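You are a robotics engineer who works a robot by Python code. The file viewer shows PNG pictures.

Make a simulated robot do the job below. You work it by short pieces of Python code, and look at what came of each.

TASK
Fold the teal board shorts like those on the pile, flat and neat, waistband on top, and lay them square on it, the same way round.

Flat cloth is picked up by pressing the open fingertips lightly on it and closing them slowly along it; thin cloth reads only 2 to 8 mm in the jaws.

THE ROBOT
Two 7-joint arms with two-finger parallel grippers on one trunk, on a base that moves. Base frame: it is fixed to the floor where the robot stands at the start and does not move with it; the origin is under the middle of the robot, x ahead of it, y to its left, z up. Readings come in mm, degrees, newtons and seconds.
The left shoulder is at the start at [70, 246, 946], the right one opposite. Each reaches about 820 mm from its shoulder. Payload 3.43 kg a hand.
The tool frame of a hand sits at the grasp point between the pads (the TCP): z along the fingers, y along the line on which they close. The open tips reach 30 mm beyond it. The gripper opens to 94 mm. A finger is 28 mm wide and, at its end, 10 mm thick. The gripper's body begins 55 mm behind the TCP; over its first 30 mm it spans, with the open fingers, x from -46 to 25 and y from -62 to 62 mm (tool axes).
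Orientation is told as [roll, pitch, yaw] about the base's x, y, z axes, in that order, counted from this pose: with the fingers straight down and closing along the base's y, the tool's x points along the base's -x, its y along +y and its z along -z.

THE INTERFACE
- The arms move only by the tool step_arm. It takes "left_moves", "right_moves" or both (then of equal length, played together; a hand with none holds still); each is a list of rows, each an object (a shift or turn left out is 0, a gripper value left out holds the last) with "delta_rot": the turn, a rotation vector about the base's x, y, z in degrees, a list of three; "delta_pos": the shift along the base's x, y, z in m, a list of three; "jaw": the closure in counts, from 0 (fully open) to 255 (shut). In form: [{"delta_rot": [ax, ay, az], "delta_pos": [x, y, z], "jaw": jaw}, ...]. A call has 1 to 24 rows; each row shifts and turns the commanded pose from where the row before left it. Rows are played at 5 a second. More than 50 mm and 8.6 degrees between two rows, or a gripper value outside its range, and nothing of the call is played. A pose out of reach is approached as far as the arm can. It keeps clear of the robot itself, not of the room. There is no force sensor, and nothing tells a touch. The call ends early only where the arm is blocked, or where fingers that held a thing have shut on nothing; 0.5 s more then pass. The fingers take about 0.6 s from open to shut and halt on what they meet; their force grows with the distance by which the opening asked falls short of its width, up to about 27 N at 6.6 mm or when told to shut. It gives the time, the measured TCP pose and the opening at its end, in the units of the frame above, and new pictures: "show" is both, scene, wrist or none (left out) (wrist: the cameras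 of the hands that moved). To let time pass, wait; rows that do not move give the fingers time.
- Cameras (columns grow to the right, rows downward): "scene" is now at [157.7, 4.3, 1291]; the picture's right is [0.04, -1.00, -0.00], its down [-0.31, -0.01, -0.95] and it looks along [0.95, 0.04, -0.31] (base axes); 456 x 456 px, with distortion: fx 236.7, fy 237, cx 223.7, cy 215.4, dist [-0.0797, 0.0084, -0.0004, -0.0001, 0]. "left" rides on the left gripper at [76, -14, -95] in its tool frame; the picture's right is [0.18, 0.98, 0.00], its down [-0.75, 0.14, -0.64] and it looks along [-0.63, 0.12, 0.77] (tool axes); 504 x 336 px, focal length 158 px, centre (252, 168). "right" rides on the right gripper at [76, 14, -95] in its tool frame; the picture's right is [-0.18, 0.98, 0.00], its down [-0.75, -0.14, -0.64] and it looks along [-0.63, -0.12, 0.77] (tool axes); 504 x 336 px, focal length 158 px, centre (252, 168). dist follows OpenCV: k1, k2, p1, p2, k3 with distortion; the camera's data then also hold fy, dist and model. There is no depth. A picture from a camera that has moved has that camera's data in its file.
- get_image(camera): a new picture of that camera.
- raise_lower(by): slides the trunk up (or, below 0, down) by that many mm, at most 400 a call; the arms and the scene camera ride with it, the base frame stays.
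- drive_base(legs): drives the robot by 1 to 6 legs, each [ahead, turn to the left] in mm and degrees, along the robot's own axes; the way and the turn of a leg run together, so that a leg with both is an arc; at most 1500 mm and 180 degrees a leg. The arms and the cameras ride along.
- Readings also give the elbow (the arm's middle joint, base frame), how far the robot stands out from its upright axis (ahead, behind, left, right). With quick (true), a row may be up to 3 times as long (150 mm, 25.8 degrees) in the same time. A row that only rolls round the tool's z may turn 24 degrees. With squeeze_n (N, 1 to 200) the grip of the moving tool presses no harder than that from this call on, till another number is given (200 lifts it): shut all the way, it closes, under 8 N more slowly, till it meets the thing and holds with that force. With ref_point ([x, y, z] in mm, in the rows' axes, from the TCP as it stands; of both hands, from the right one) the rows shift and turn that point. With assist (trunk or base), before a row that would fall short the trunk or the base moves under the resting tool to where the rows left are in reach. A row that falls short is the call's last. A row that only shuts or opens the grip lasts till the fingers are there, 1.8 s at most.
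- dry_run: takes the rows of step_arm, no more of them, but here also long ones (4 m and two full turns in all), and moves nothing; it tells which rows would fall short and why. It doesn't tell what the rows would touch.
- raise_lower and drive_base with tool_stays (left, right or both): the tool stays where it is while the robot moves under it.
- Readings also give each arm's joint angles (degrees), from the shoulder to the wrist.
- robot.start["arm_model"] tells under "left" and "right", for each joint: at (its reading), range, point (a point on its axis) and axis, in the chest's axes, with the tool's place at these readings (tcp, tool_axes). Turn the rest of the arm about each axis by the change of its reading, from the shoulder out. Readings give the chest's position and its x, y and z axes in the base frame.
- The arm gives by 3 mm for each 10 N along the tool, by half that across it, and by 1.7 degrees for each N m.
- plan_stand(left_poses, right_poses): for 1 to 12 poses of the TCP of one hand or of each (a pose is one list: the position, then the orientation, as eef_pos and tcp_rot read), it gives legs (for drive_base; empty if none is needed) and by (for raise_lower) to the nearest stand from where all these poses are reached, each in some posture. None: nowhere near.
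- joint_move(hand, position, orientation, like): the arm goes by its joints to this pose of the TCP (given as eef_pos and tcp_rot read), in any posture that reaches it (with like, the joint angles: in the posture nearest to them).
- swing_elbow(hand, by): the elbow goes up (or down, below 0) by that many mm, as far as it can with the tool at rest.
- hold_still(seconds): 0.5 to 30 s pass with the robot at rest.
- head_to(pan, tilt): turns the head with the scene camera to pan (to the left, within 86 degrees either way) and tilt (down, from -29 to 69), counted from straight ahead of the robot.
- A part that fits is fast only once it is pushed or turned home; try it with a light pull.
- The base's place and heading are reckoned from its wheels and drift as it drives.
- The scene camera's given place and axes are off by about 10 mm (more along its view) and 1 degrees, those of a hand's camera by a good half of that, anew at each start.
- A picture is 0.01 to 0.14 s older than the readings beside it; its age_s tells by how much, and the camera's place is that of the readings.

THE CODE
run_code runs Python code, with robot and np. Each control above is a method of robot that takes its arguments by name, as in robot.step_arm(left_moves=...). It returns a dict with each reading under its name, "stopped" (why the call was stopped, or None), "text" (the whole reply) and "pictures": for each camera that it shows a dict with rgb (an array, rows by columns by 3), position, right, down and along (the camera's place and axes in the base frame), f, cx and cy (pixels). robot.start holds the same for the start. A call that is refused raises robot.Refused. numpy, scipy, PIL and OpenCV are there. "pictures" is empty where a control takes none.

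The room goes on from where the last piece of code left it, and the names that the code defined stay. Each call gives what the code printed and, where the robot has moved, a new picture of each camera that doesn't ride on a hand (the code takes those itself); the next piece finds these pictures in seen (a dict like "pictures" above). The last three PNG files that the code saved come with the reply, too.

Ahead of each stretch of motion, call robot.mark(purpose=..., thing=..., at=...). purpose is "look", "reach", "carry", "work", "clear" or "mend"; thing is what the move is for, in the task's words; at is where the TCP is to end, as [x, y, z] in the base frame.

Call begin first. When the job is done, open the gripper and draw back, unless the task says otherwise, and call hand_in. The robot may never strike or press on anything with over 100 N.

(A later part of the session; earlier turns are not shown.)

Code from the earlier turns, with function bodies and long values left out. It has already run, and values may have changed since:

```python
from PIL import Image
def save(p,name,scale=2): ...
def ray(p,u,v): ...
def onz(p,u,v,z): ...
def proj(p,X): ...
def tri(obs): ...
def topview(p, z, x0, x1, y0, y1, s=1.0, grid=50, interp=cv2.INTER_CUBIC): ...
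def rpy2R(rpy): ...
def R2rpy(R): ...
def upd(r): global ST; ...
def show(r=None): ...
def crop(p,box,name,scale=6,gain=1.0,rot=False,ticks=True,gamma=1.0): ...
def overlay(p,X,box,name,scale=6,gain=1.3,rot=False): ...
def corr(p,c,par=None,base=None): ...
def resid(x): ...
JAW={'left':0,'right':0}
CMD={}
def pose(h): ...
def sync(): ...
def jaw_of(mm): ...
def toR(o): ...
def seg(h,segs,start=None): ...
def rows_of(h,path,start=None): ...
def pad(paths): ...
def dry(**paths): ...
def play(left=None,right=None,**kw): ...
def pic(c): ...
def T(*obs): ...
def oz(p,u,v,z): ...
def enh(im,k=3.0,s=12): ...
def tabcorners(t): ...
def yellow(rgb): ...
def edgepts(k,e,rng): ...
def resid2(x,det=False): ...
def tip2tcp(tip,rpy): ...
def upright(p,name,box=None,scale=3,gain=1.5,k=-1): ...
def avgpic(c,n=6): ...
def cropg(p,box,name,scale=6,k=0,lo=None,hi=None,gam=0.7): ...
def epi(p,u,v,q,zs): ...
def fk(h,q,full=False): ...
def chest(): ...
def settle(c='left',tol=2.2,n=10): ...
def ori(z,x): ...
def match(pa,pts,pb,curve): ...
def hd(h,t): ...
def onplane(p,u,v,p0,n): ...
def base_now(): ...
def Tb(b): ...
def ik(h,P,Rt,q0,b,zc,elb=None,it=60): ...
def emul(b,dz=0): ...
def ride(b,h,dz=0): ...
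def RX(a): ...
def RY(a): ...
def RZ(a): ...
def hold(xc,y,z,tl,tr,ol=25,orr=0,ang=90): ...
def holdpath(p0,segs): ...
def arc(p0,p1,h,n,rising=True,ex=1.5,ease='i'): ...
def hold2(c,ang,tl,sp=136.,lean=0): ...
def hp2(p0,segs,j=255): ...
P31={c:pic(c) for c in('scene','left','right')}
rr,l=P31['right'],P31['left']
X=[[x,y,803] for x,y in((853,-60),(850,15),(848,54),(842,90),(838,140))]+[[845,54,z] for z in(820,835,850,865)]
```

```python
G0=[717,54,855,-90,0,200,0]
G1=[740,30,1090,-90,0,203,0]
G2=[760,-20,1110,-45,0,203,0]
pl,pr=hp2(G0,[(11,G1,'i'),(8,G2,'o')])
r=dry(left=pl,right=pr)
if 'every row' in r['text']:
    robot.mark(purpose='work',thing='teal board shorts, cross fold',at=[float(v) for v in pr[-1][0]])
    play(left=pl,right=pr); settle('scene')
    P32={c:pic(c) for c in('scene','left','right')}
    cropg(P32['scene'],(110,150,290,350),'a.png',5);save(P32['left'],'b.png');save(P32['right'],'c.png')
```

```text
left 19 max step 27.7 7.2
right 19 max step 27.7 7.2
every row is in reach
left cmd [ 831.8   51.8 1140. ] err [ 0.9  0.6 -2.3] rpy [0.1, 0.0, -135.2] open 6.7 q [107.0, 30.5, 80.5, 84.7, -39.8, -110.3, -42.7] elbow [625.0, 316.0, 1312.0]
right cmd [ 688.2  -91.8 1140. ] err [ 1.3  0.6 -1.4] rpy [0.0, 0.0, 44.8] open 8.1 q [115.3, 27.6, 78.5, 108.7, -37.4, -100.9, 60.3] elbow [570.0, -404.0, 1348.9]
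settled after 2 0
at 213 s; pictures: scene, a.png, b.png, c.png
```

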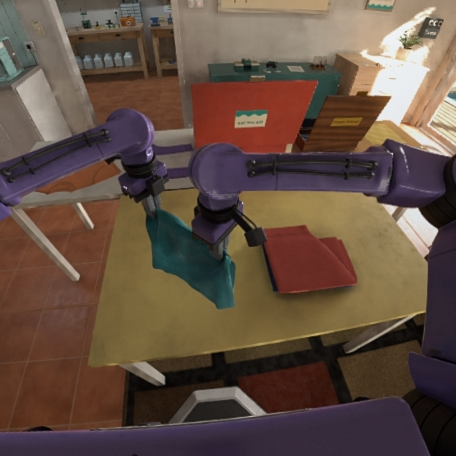

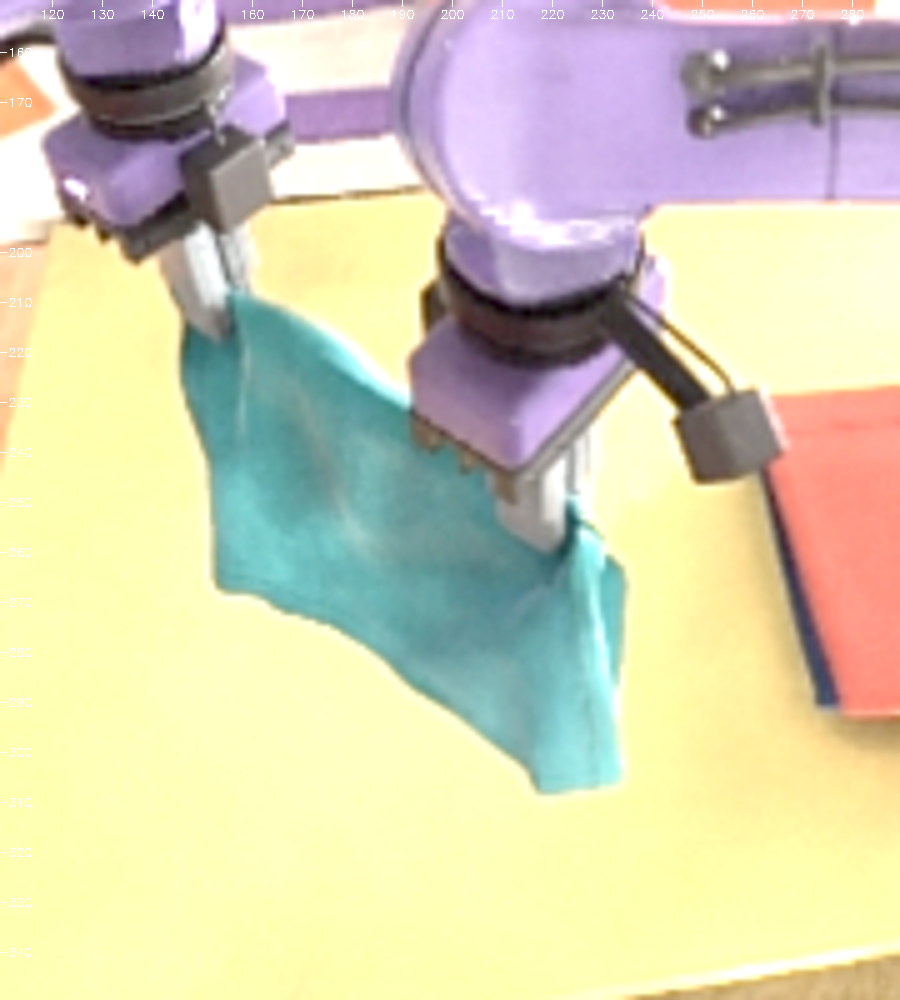

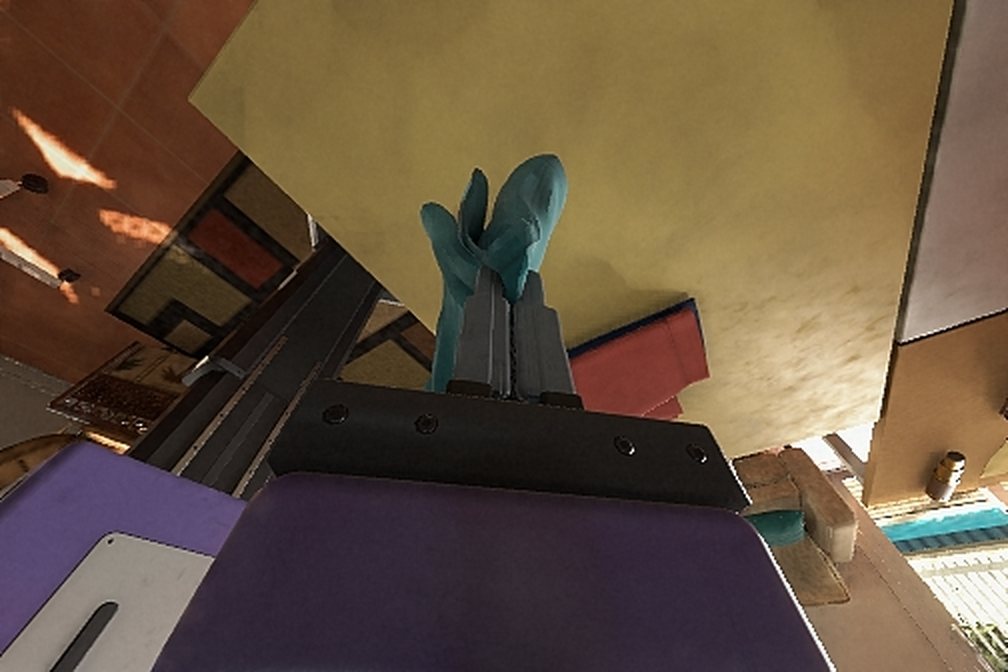

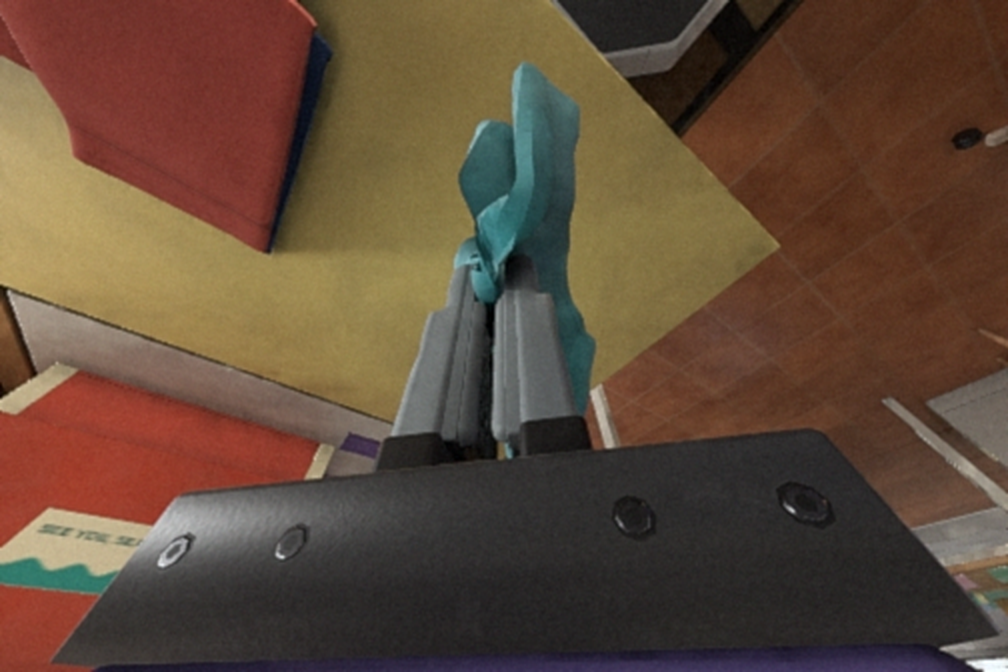

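```python
for b in([388.6,-90.2,-31.8],[400,-110,-28]):
    E=emul(b);print(b)
    c=Tb(b)@np.linalg.inv(Tb(base_now()))@np.array([760,-20,1110,1]);g0=[c[0],c[1],c[2],-45+b[2]-base_now()[2],0,203,0];print(g0)
    l_,r_=hp2(g0,[(10,[1030,-425,1090,-2,42,203,0]),(7,[830,-425,910,-2,38,203,0]),(5,[712,-422,842,-2,35,203,0]),(2,[660,-422,900,-2,35,203,0])])
    dry(left=E(l_),right=E(r_))
```

```text
[388.6, -90.2, -31.8]
[np.float64(818.6058241917863), np.float64(-313.0620451336264), np.float64(1109.9999999999998), np.float64(-73.0), 0, 203, 0]
left 24 max step 38.9 8.2
right 24 max step 38.9 8.2
every row is in reach
[400, -110, -28]
[np.float64(843.8303797348237), np.float64(-303.87391269699515), np.float64(1110.0), np.float64(-69.2), 0, 203, 0]
left 24 max step 38.9 7.9
right 24 max step 38.9 7.9
every row is in reach
at 213 s; pictures: scene
```

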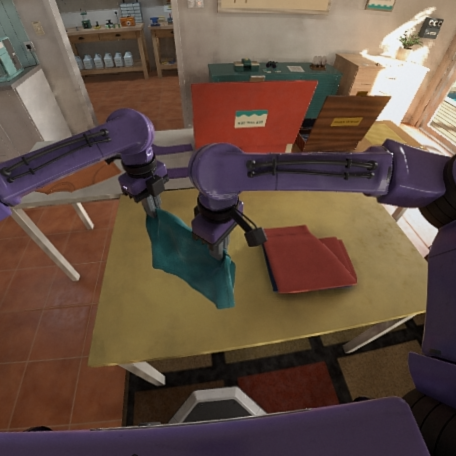

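```python
robot.mark(purpose='carry',thing='teal board shorts',at=[1005,-526,1122])
r=upd(robot.drive_base(legs=[[50,-35],[82,7]])); show(); sync()
tL=CMD['left'][0]+30*CMD['left'][1][:,2];tR=CMD['right'][0]+30*CMD['right'][1][:,2];c=(tL+tR)/2;d=tL-tR
g0=[c[0],c[1],c[2],np.degrees(np.arctan2(d[1],d[0]))-90,0,np.linalg.norm(d),0];print(g0)
G3=[1025,-425,1100,-2,42,203,0]
pl,pr=hp2(g0,[(16,G3,'io')])
r=dry(left=pl,right=pr)
if 'every row' in r['text']:
    play(left=pl,right=pr); settle('scene')
    P33={c:pic(c) for c in('scene','left','right')}
    save(P33['scene'],'a.png');save(P33['left'],'b.png');save(P33['right'],'c.png')
```

```text
t 216.9 stopped None
left [914.5, -282.3, 1139.3] [0.2, 0.2, -163.2] open 6.7 elbow [858.0, 48.0, 1312.0] q [107.2, 30.4, 80.3, 84.7, -39.7, -110.1, -42.8]
right [720.6, -341.9, 1139.8] [-0.1, -0.2, 16.9] open 8.1 elbow [471.0, -562.9, 1350.0] q [115.5, 27.7, 78.3, 108.9, -37.4, -100.7, 60.2]
base [385.6, -96.4, -31.7] chest [386.1, -93.7, 1243.9] out [610.0, 270.0, 440.0, 420.0]
[np.float64(817.672967389103), np.float64(-312.14481971448447), np.float64(1109.5502970010043), np.float64(-72.92872425341059), 0, np.float64(202.8533435033128), 0]
left 16 max step 8.4 6.6
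right 16 max step 27.3 6.6
every row is in reach
left cmd [1008.5 -322.9 1122.3] err [ 2.5 -1.2 -1.4] rpy [41.8, 0.0, -92.1] open 6.7 q [111.1, 21.4, 65.2, 84.7, -84.0, -92.0, 33.8] elbow [846.0, 7.0, 1328.0]
right cmd [1001.4 -525.7 1122.3] err [ 2.2 -0.4 -0.9] rpy [-41.7, 0.0, 88.0] open 7.0 q [87.3, 13.9, 99.7, 52.3, -87.1, -63.5, -62.8] elbow [542.0, -528.0, 1230.0]
settled after 0 7
at 223 s; pictures: scene, a.png, b.png, c.png
```

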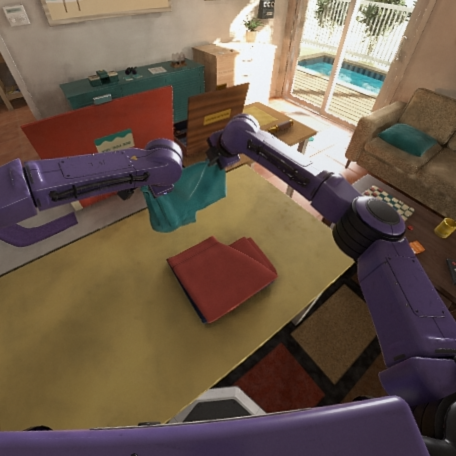

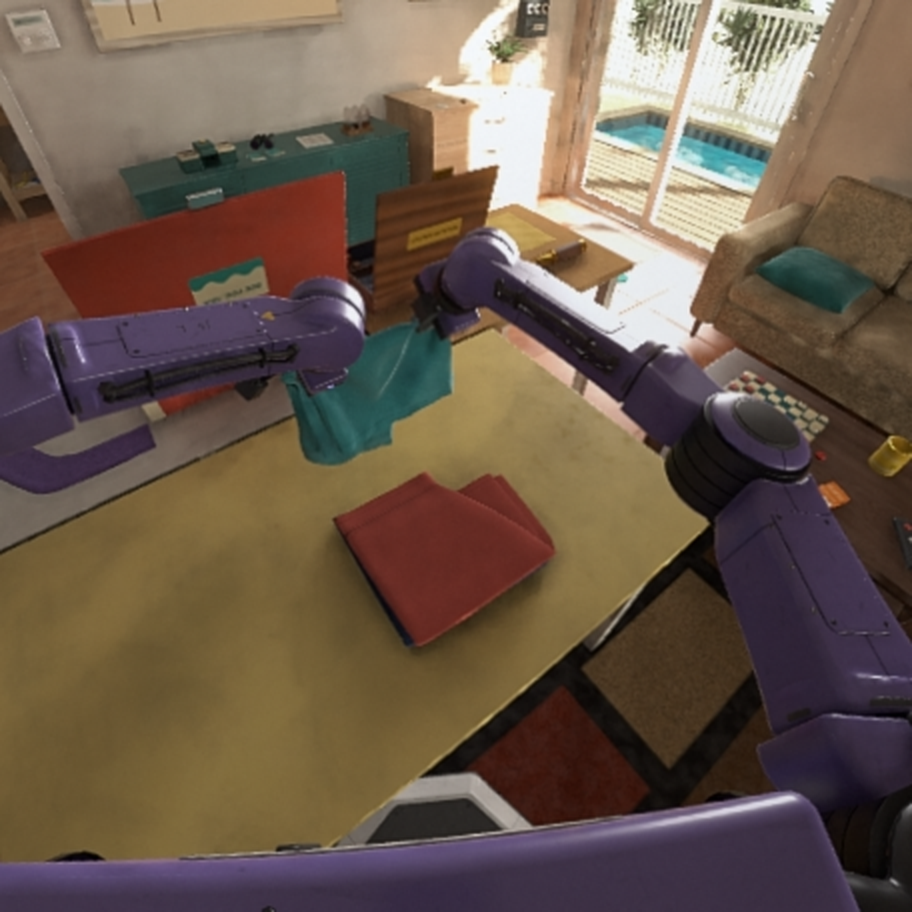

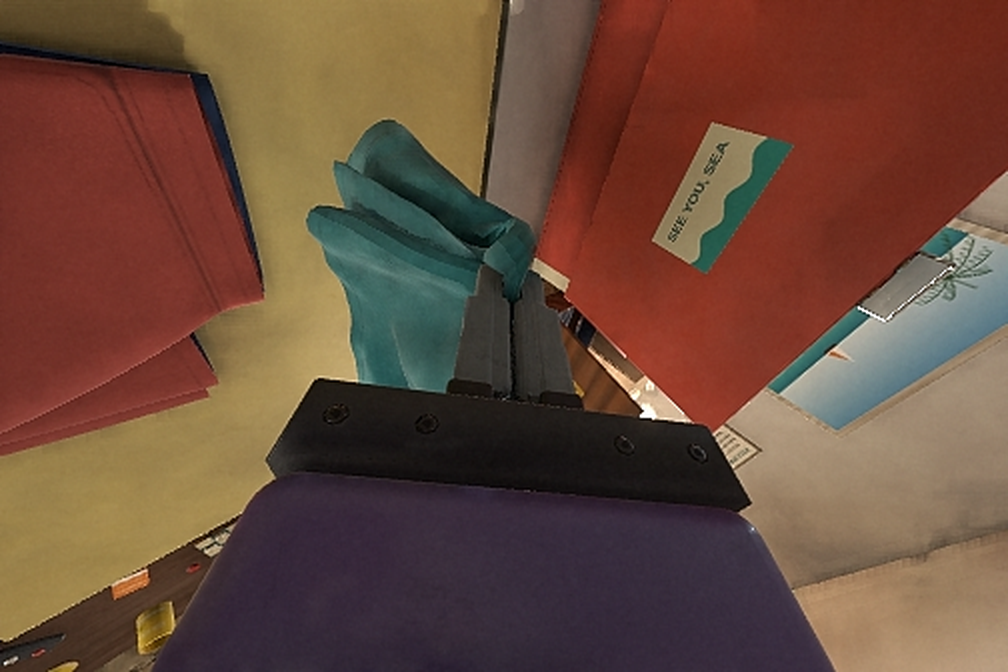

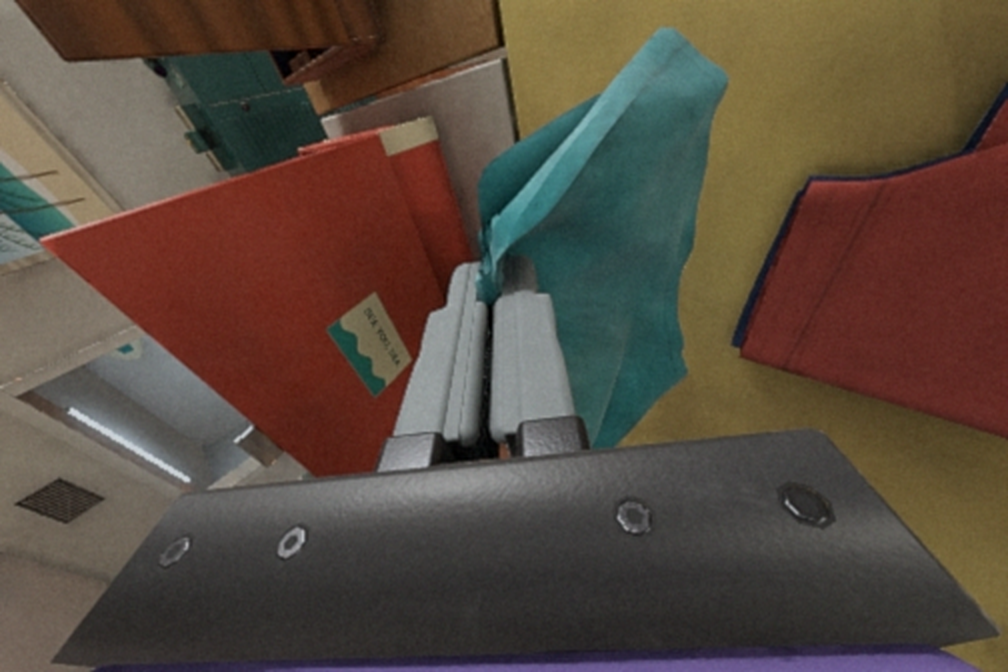

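```python
s,l,rr=P33['scene'],P33['left'],P33['right']
W1=T((s,167,259),(l,95.5,38),(rr,370,178));W2=T((s,213,236),(l,131,150),(rr,404,90));print(W1,W2)
H1_=T((s,249.5,237),(l,108.5,191));print(H1_)
zt=(W1[0][2]+W2[0][2])/2
print('F1',oz(s,208.5,321,zt),'F2',oz(s,277,274,zt))
Image.fromarray(topview(s,zt,620,1040,-660,-220,2.2,20)).save('a.png')
Image.fromarray(topview(l,zt,620,1040,-660,-220,2.2,20)).save('b.png')
cropg(s,(135,150,240,245),'c.png',9)
print('band left',T((s,160,230),(l,192,61)),'hem out',T((s,225,196),(rr,363,38)),'hem in',T((l,154,106),(rr,342,187)))
```

```text
(array([ 962.9, -288.6,  817.5]), [1.9, 2.9, 1.5]) (array([ 952.9, -481.3,  816. ]), [4.2, 3.8, 2.8])
(array([ 877.4, -604.3,  787.6]), [0.7, 0.7])
F1 [ 698.4 -285.9  816.8] F2 [ 687.9 -560.3  816.8]
band left (array([1131.9, -329.6,  769.9]), [7.2, 7.2]) hem out (array([ 995.2, -568.2,  939.4]), [0.1, 0.1]) hem in (array([ 991.4, -347. ,  933.5]), [1.3, 1.3])
at 223 s; pictures: a.png, b.png, c.png
```

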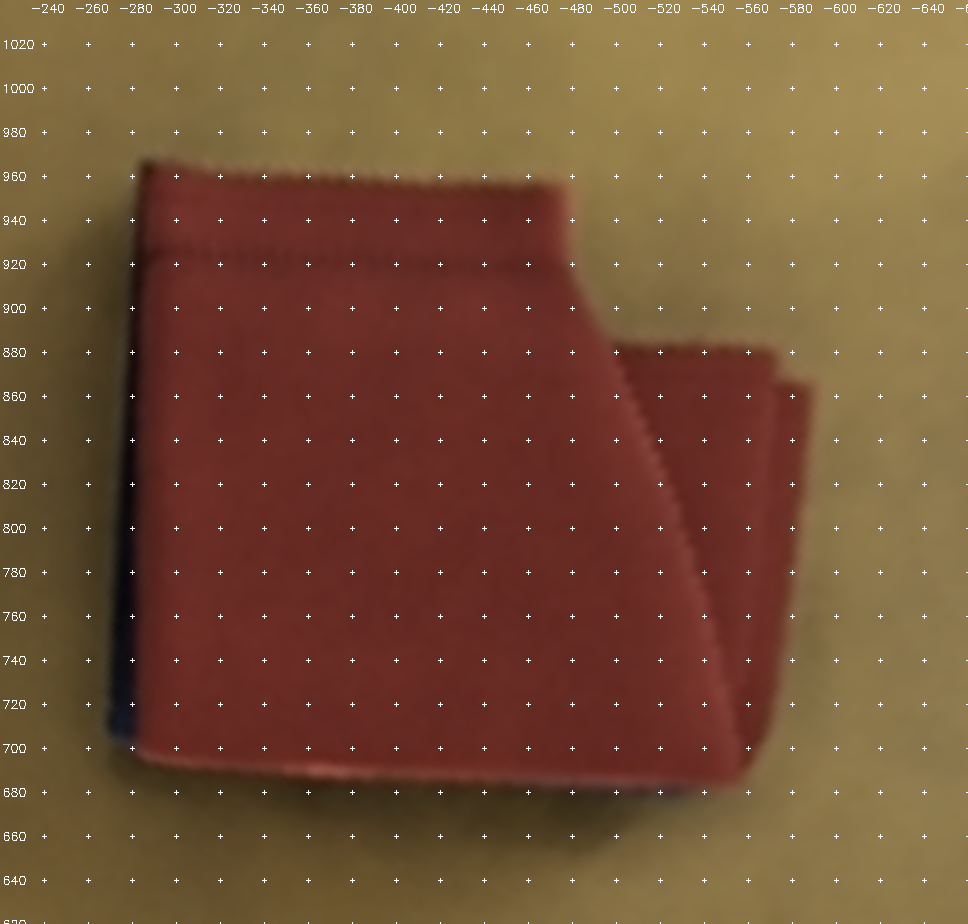

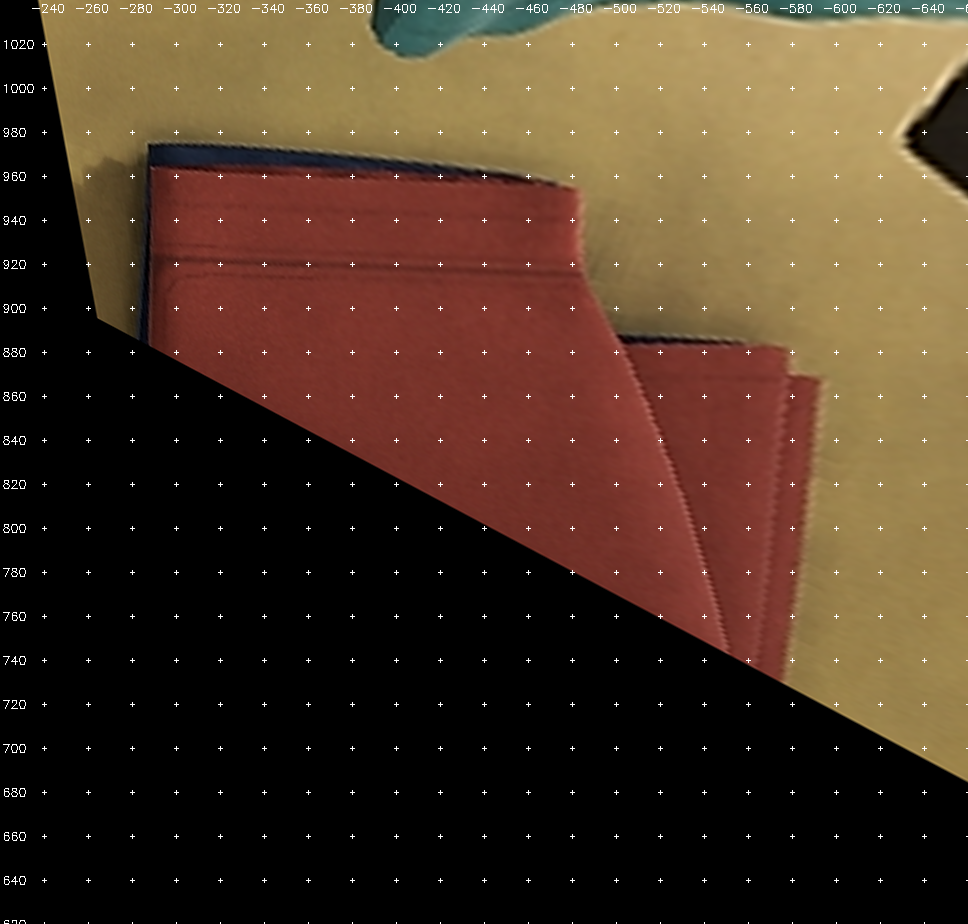

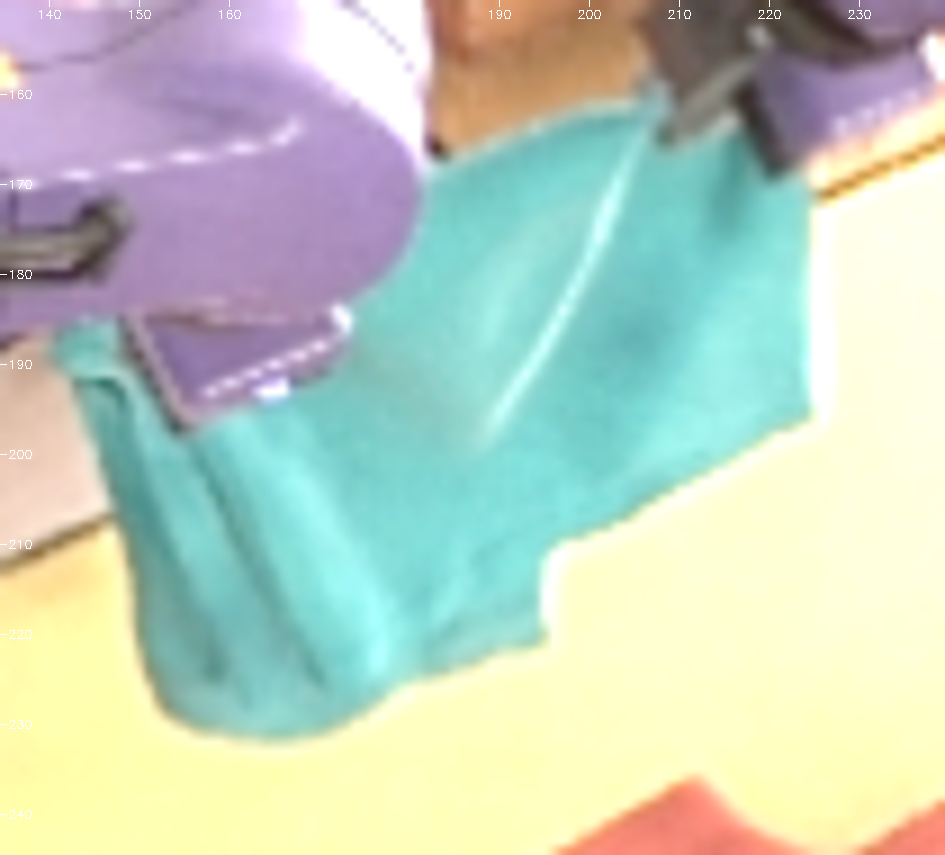

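```python
pl,pr=hp2(G3,[(3,[1042,-432,1075,-2,50,203,0],'i'),(2,[1022,-432,1042,-2,50,203,0]),(5,[930,-431,975,-2,46,203,0]),(6,[815,-429,902,-2,42,203,0]),(7,[724,-427.5,846,-2,38,203,0],'o')])
r=dry(left=pl,right=pr)
if 'every row' in r['text']:
    robot.mark(purpose='carry',thing='teal board shorts',at=[float(v) for v in pr[-1][0]])
    play(left=pl,right=pr)
    P34={c:pic(c) for c in('scene','left','right')}
    Image.fromarray(topview(P34['scene'],830,620,1040,-660,-220,2.2,20)).save('a.png');save(P34['left'],'b.png');save(P34['right'],'c.png')
```

```text
left 23 max step 22.4 3.3
right 23 max step 22.4 3.3
every row is in reach
left cmd [ 709.1 -325.4  869.6] err [ 3.5 -1.1 -0. ] rpy [38.3, 0.0, -91.8] open 6.7 q [88.3, -9.1, 52.9, 96.5, -89.6, -102.2, 89.3] elbow [781.0, -129.0, 1215.0]
right cmd [ 702.  -528.3  869.6] err [ 2.8 -0.5  0.8] rpy [-38.2, 0.0, 87.9] open 7.4 q [59.9, 64.0, 84.7, 113.0, -134.7, -39.8, -35.0] elbow [301.0, -621.0, 1161.0]
at 229 s; pictures: scene, a.png, b.png, c.png
```

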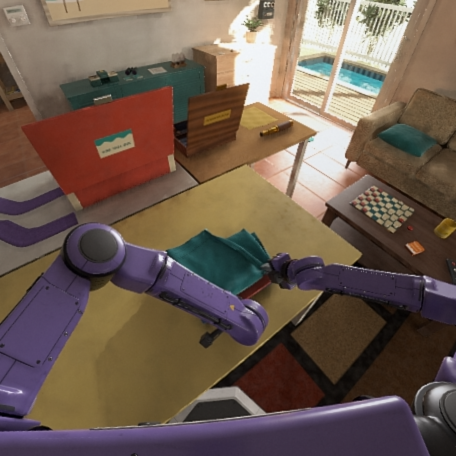

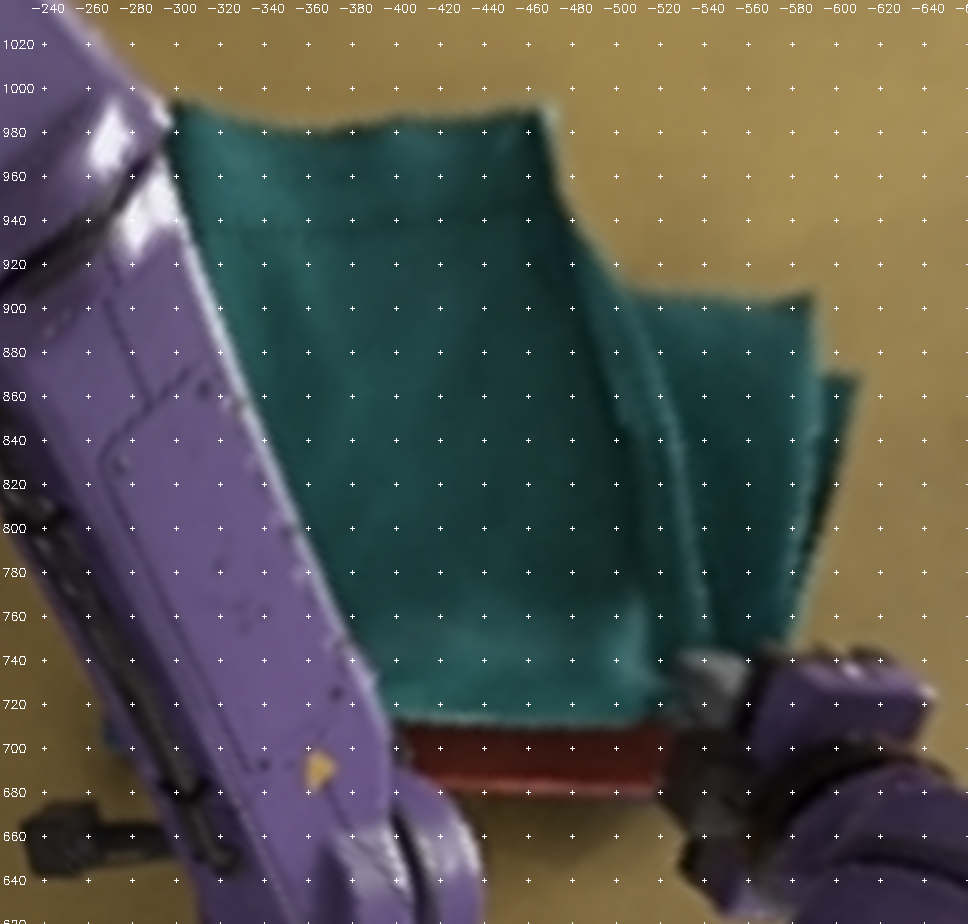

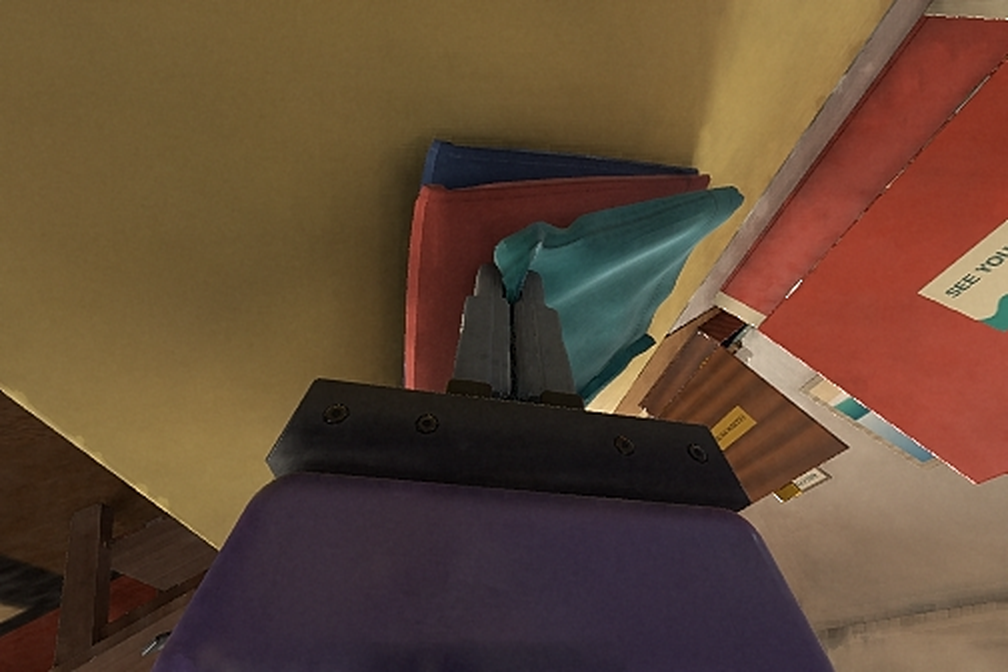

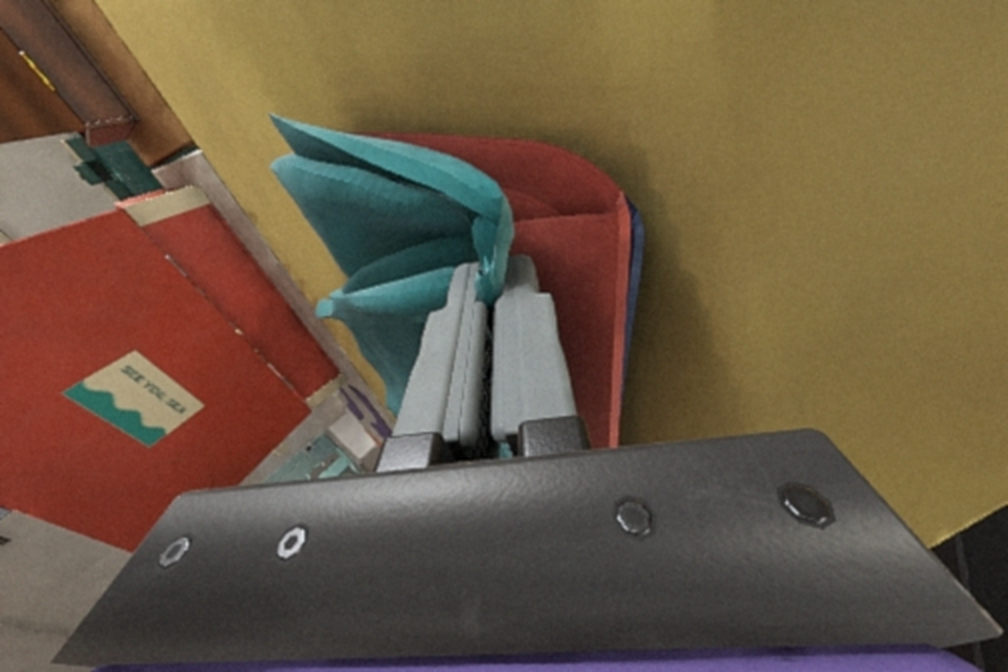

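```python
s,l,rr=P34['scene'],P34['left'],P34['right']
cropg(s,(155,215,295,305),'a.png',8);cropg(l,(195,60,385,210),'b.png',6);cropg(rr,(125,45,335,230),'c.png',5)
print('band right',T((s,205,230),(rr,159,155),(l,326,169)))
print('band left',T((s,167,252),(l,370,96)))
print('hem up',T((s,245,229),(rr,136,83)),'hem low',T((s,254,233),(rr,136,57)))
print('red F2',oz(rr,311,96,820),'red F1',oz(l,211,92,820),'W1',oz(l,354,88,820))
```

```text
band right (array([ 972.5, -458.8,  851.3]), [4.1, 3.6, 2.5])
band left (array([ 965.2, -295.2,  851.2]), [0.9, 0.9])
hem up (array([ 887.9, -584.2,  844.5]), [0.8, 0.8]) hem low (array([ 856.7, -604. ,  839.6]), [2.6, 2.6])
red F2 [ 684.3 -557.5  820. ] red F1 [ 700.7 -286.6  820. ] W1 [ 970.9 -292.   820. ]
at 229 s; pictures: a.png, b.png, c.png
```

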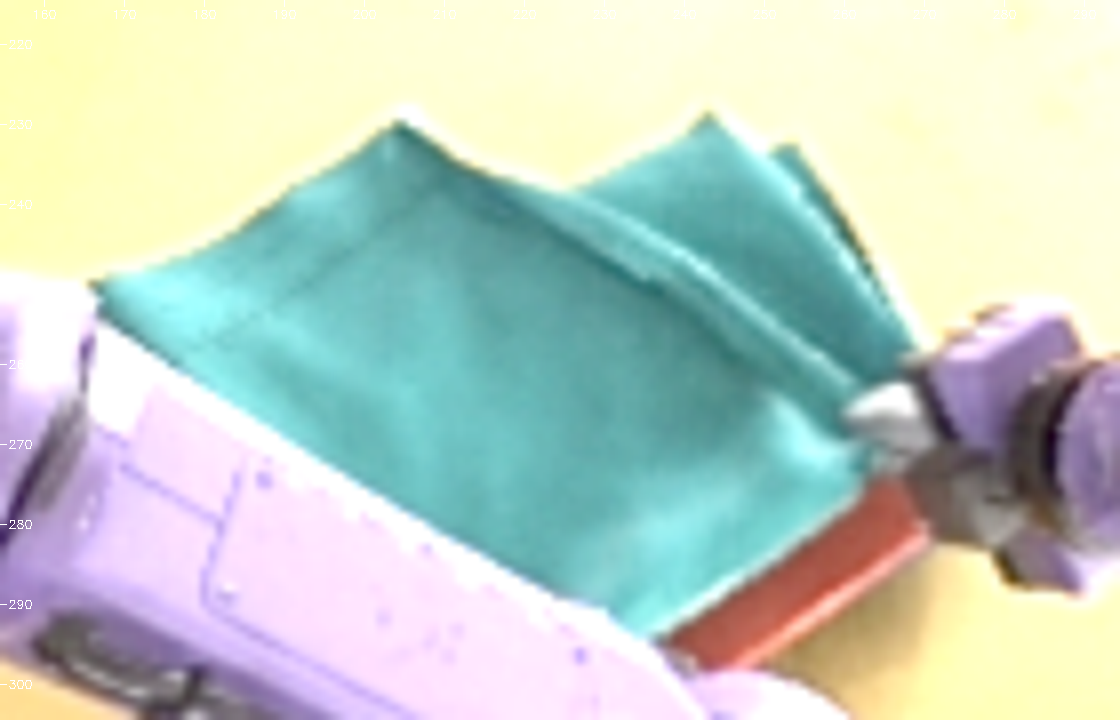

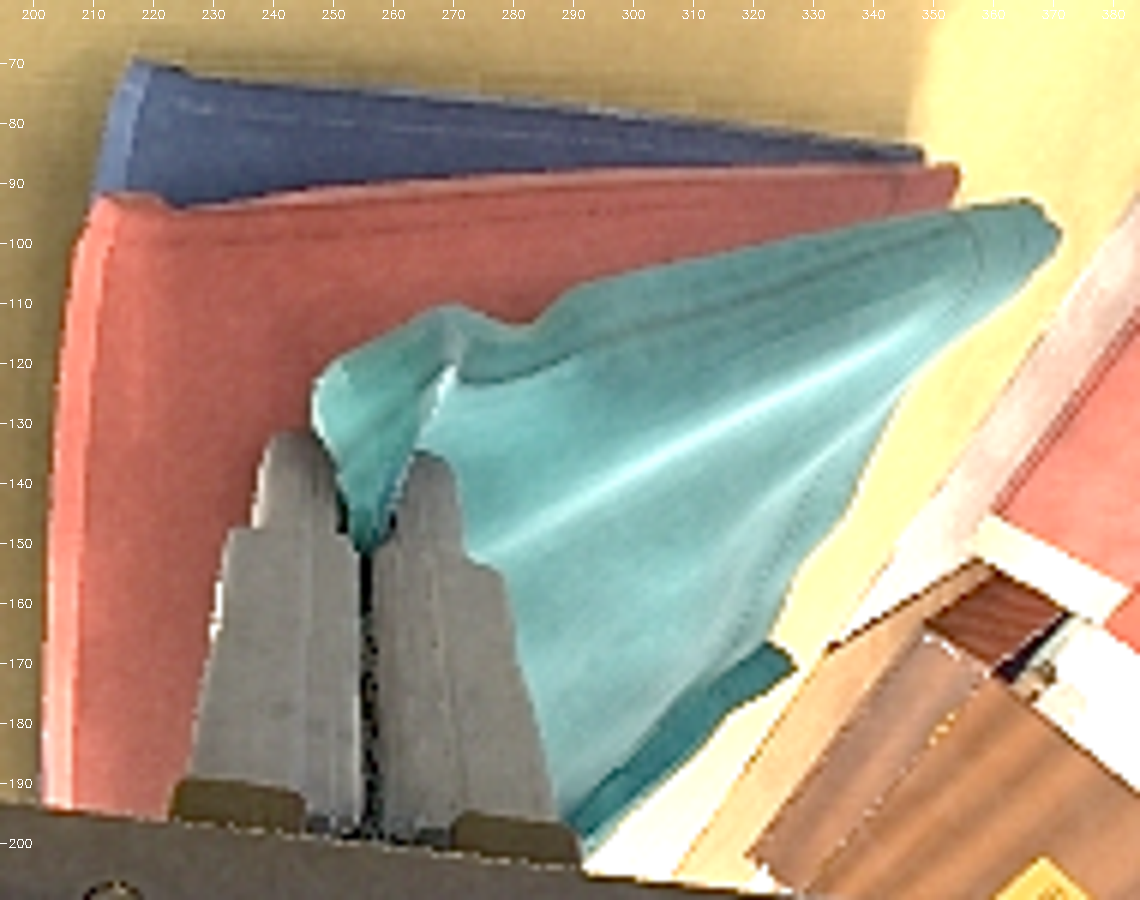

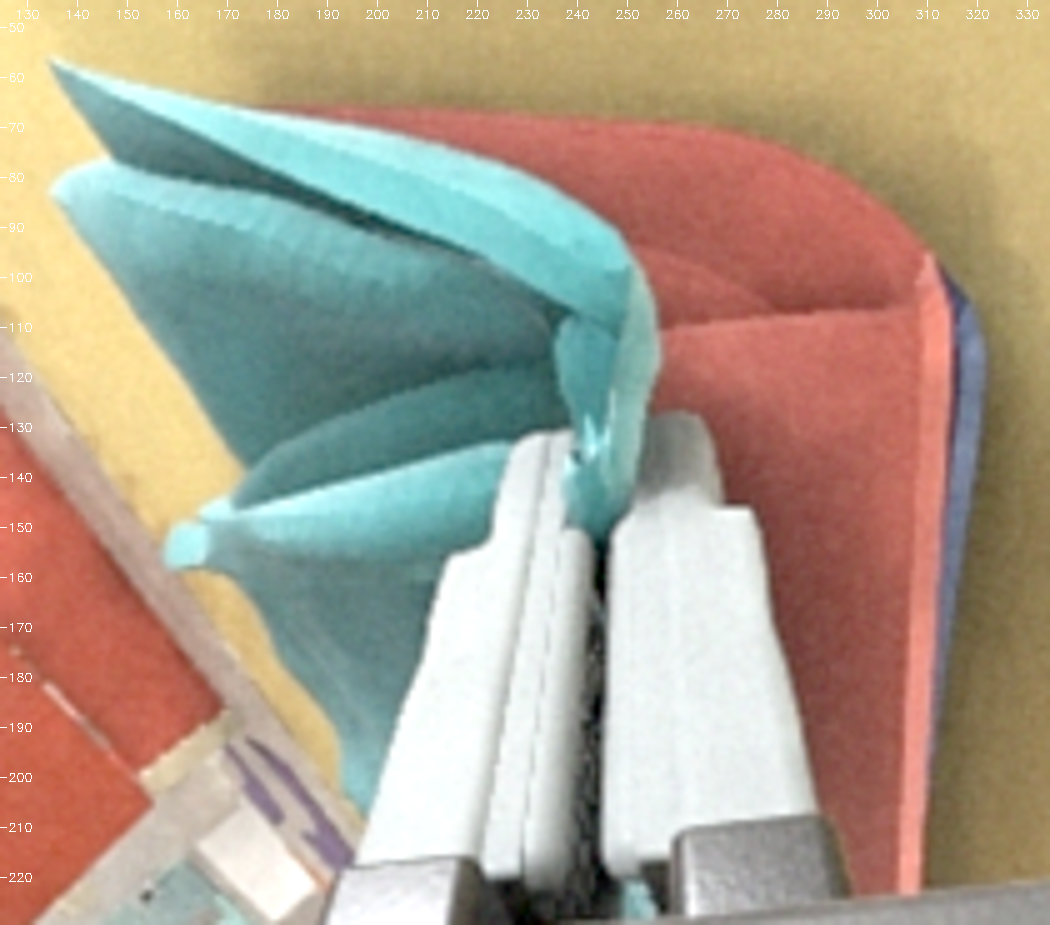

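```python
G4=[724,-427.5,846,-2,38,203,0];G5=[711,-425,840,-3.3,40,205,0]
pl,pr=hp2(G4,[(3,G5,'io')])
def rel(path,dy):
    p,Rm,_=path[-1]
    return seg('left',[(3,p+np.array([-3,0,9]),None,jaw_of(30)),(3,p+np.array([-48,0,42]),None,jaw_of(40),'i'),(7,p+np.array([-15,dy,150]),RY(25)@Rm,None,'o')],start=(p,Rm))
JAW['left']=255
l2,r2=rel(pl,90),rel(pr,-70)
r=dry(left=pl+l2,right=pr+r2)
if 'every row' in r['text']:
    play(left=pl,right=pr)
    robot.mark(purpose='clear',thing='teal board shorts',at=[float(v) for v in r2[-1][0]])
    r=play(left=l2,right=r2)
    P35={c:pic(c) for c in('scene','left','right')}
    Image.fromarray(topview(P35['scene'],835,620,1040,-660,-220,2.2,20)).save('a.png');save(P35['left'],'b.png');save(P35['right'],'c.png')
```

```text
left 16 max step 26.4 4.6
right 16 max step 24.3 4.6
every row is in reach
left cmd [ 697.6 -321.6  863. ] err [ 4.7 -1.6  1.5] rpy [40.9, -0.5, -93.5] open 7.8 q [88.1, -11.8, 50.8, 97.0, -90.5, -103.8, 92.7] elbow [771.0, -138.0, 1213.0]
right cmd [ 685.8 -526.2  863. ] err [ 4.2 -0.5  3.1] rpy [-40.6, -0.1, 86.6] open 8.1 q [56.2, 66.6, 85.7, 115.4, -143.7, -37.6, -28.9] elbow [285.0, -619.0, 1160.0]
left cmd [ 682.6 -231.6 1013. ] err [ 2.2 -0.8 -0.7] rpy [15.0, -1.6, -93.1] open 40.3 q [99.5, 23.8, 74.0, 131.8, -71.2, -102.6, 79.7] elbow [858.0, 11.0, 1277.0]
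right cmd [ 670.8 -596.2 1013. ] err [ 2.3 -0.8  0.3] rpy [-14.9, 1.6, 86.9] open 40.3 q [80.4, 69.1, 93.0, 112.8, -76.3, -85.4, -49.2] elbow [292.0, -630.0, 1219.0]
at 234 s; pictures: scene, a.png, b.png, c.png
```

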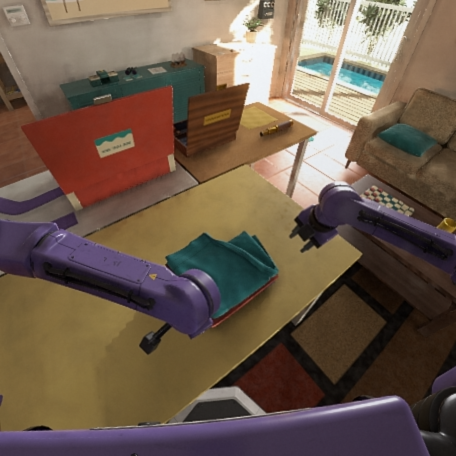

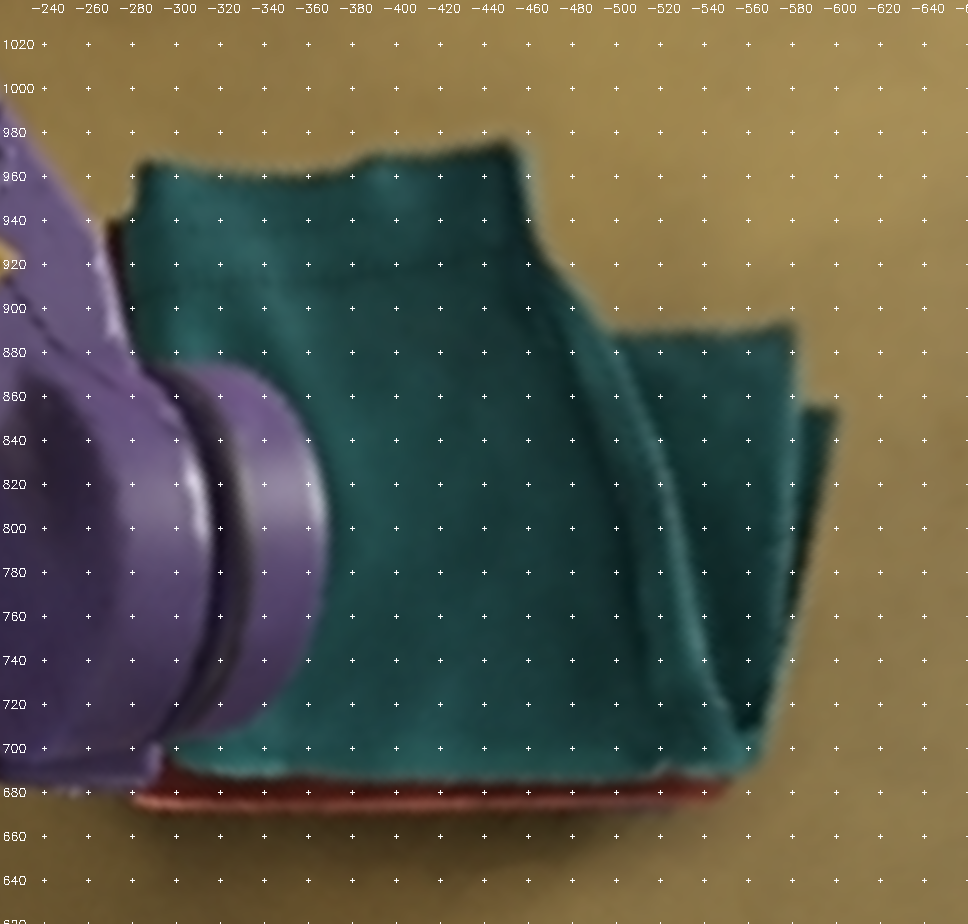

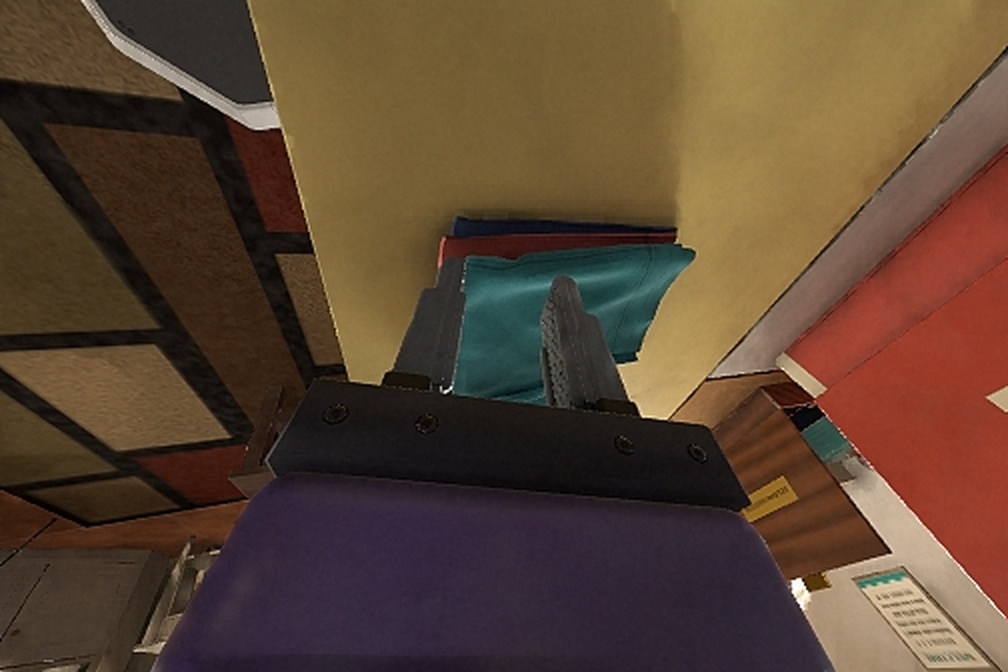

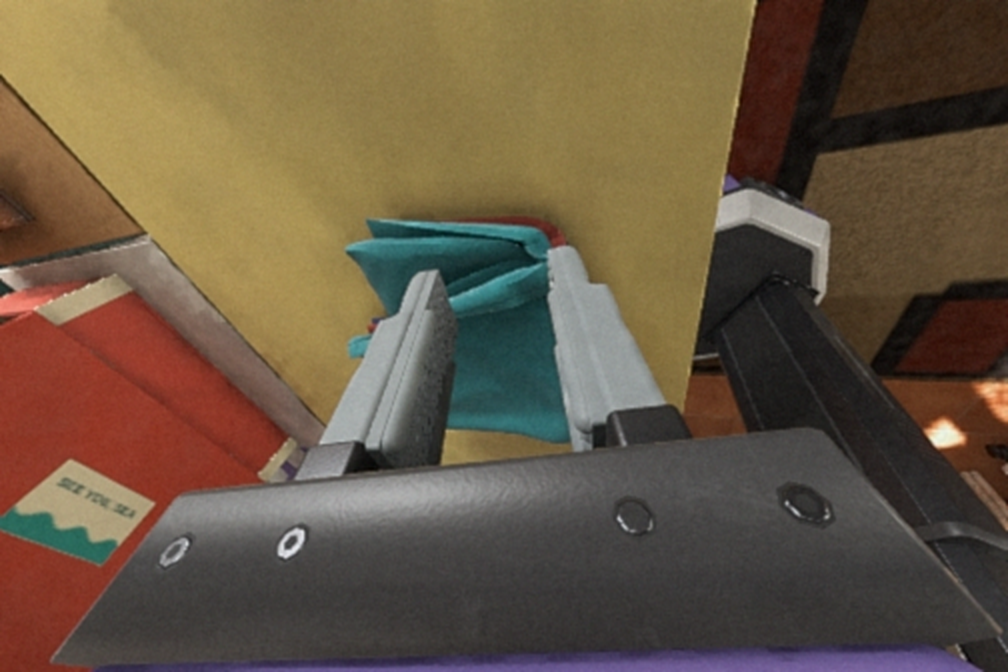

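```python
s,l,rr=P35['scene'],P35['left'],P35['right']
cropg(s,(155,220,295,330),'a.png',8);cropg(l,(205,95,360,205),'b.png',7);cropg(rr,(160,95,300,230),'c.png',7)
```

```text
at 234 s; pictures: a.png, b.png, c.png
```

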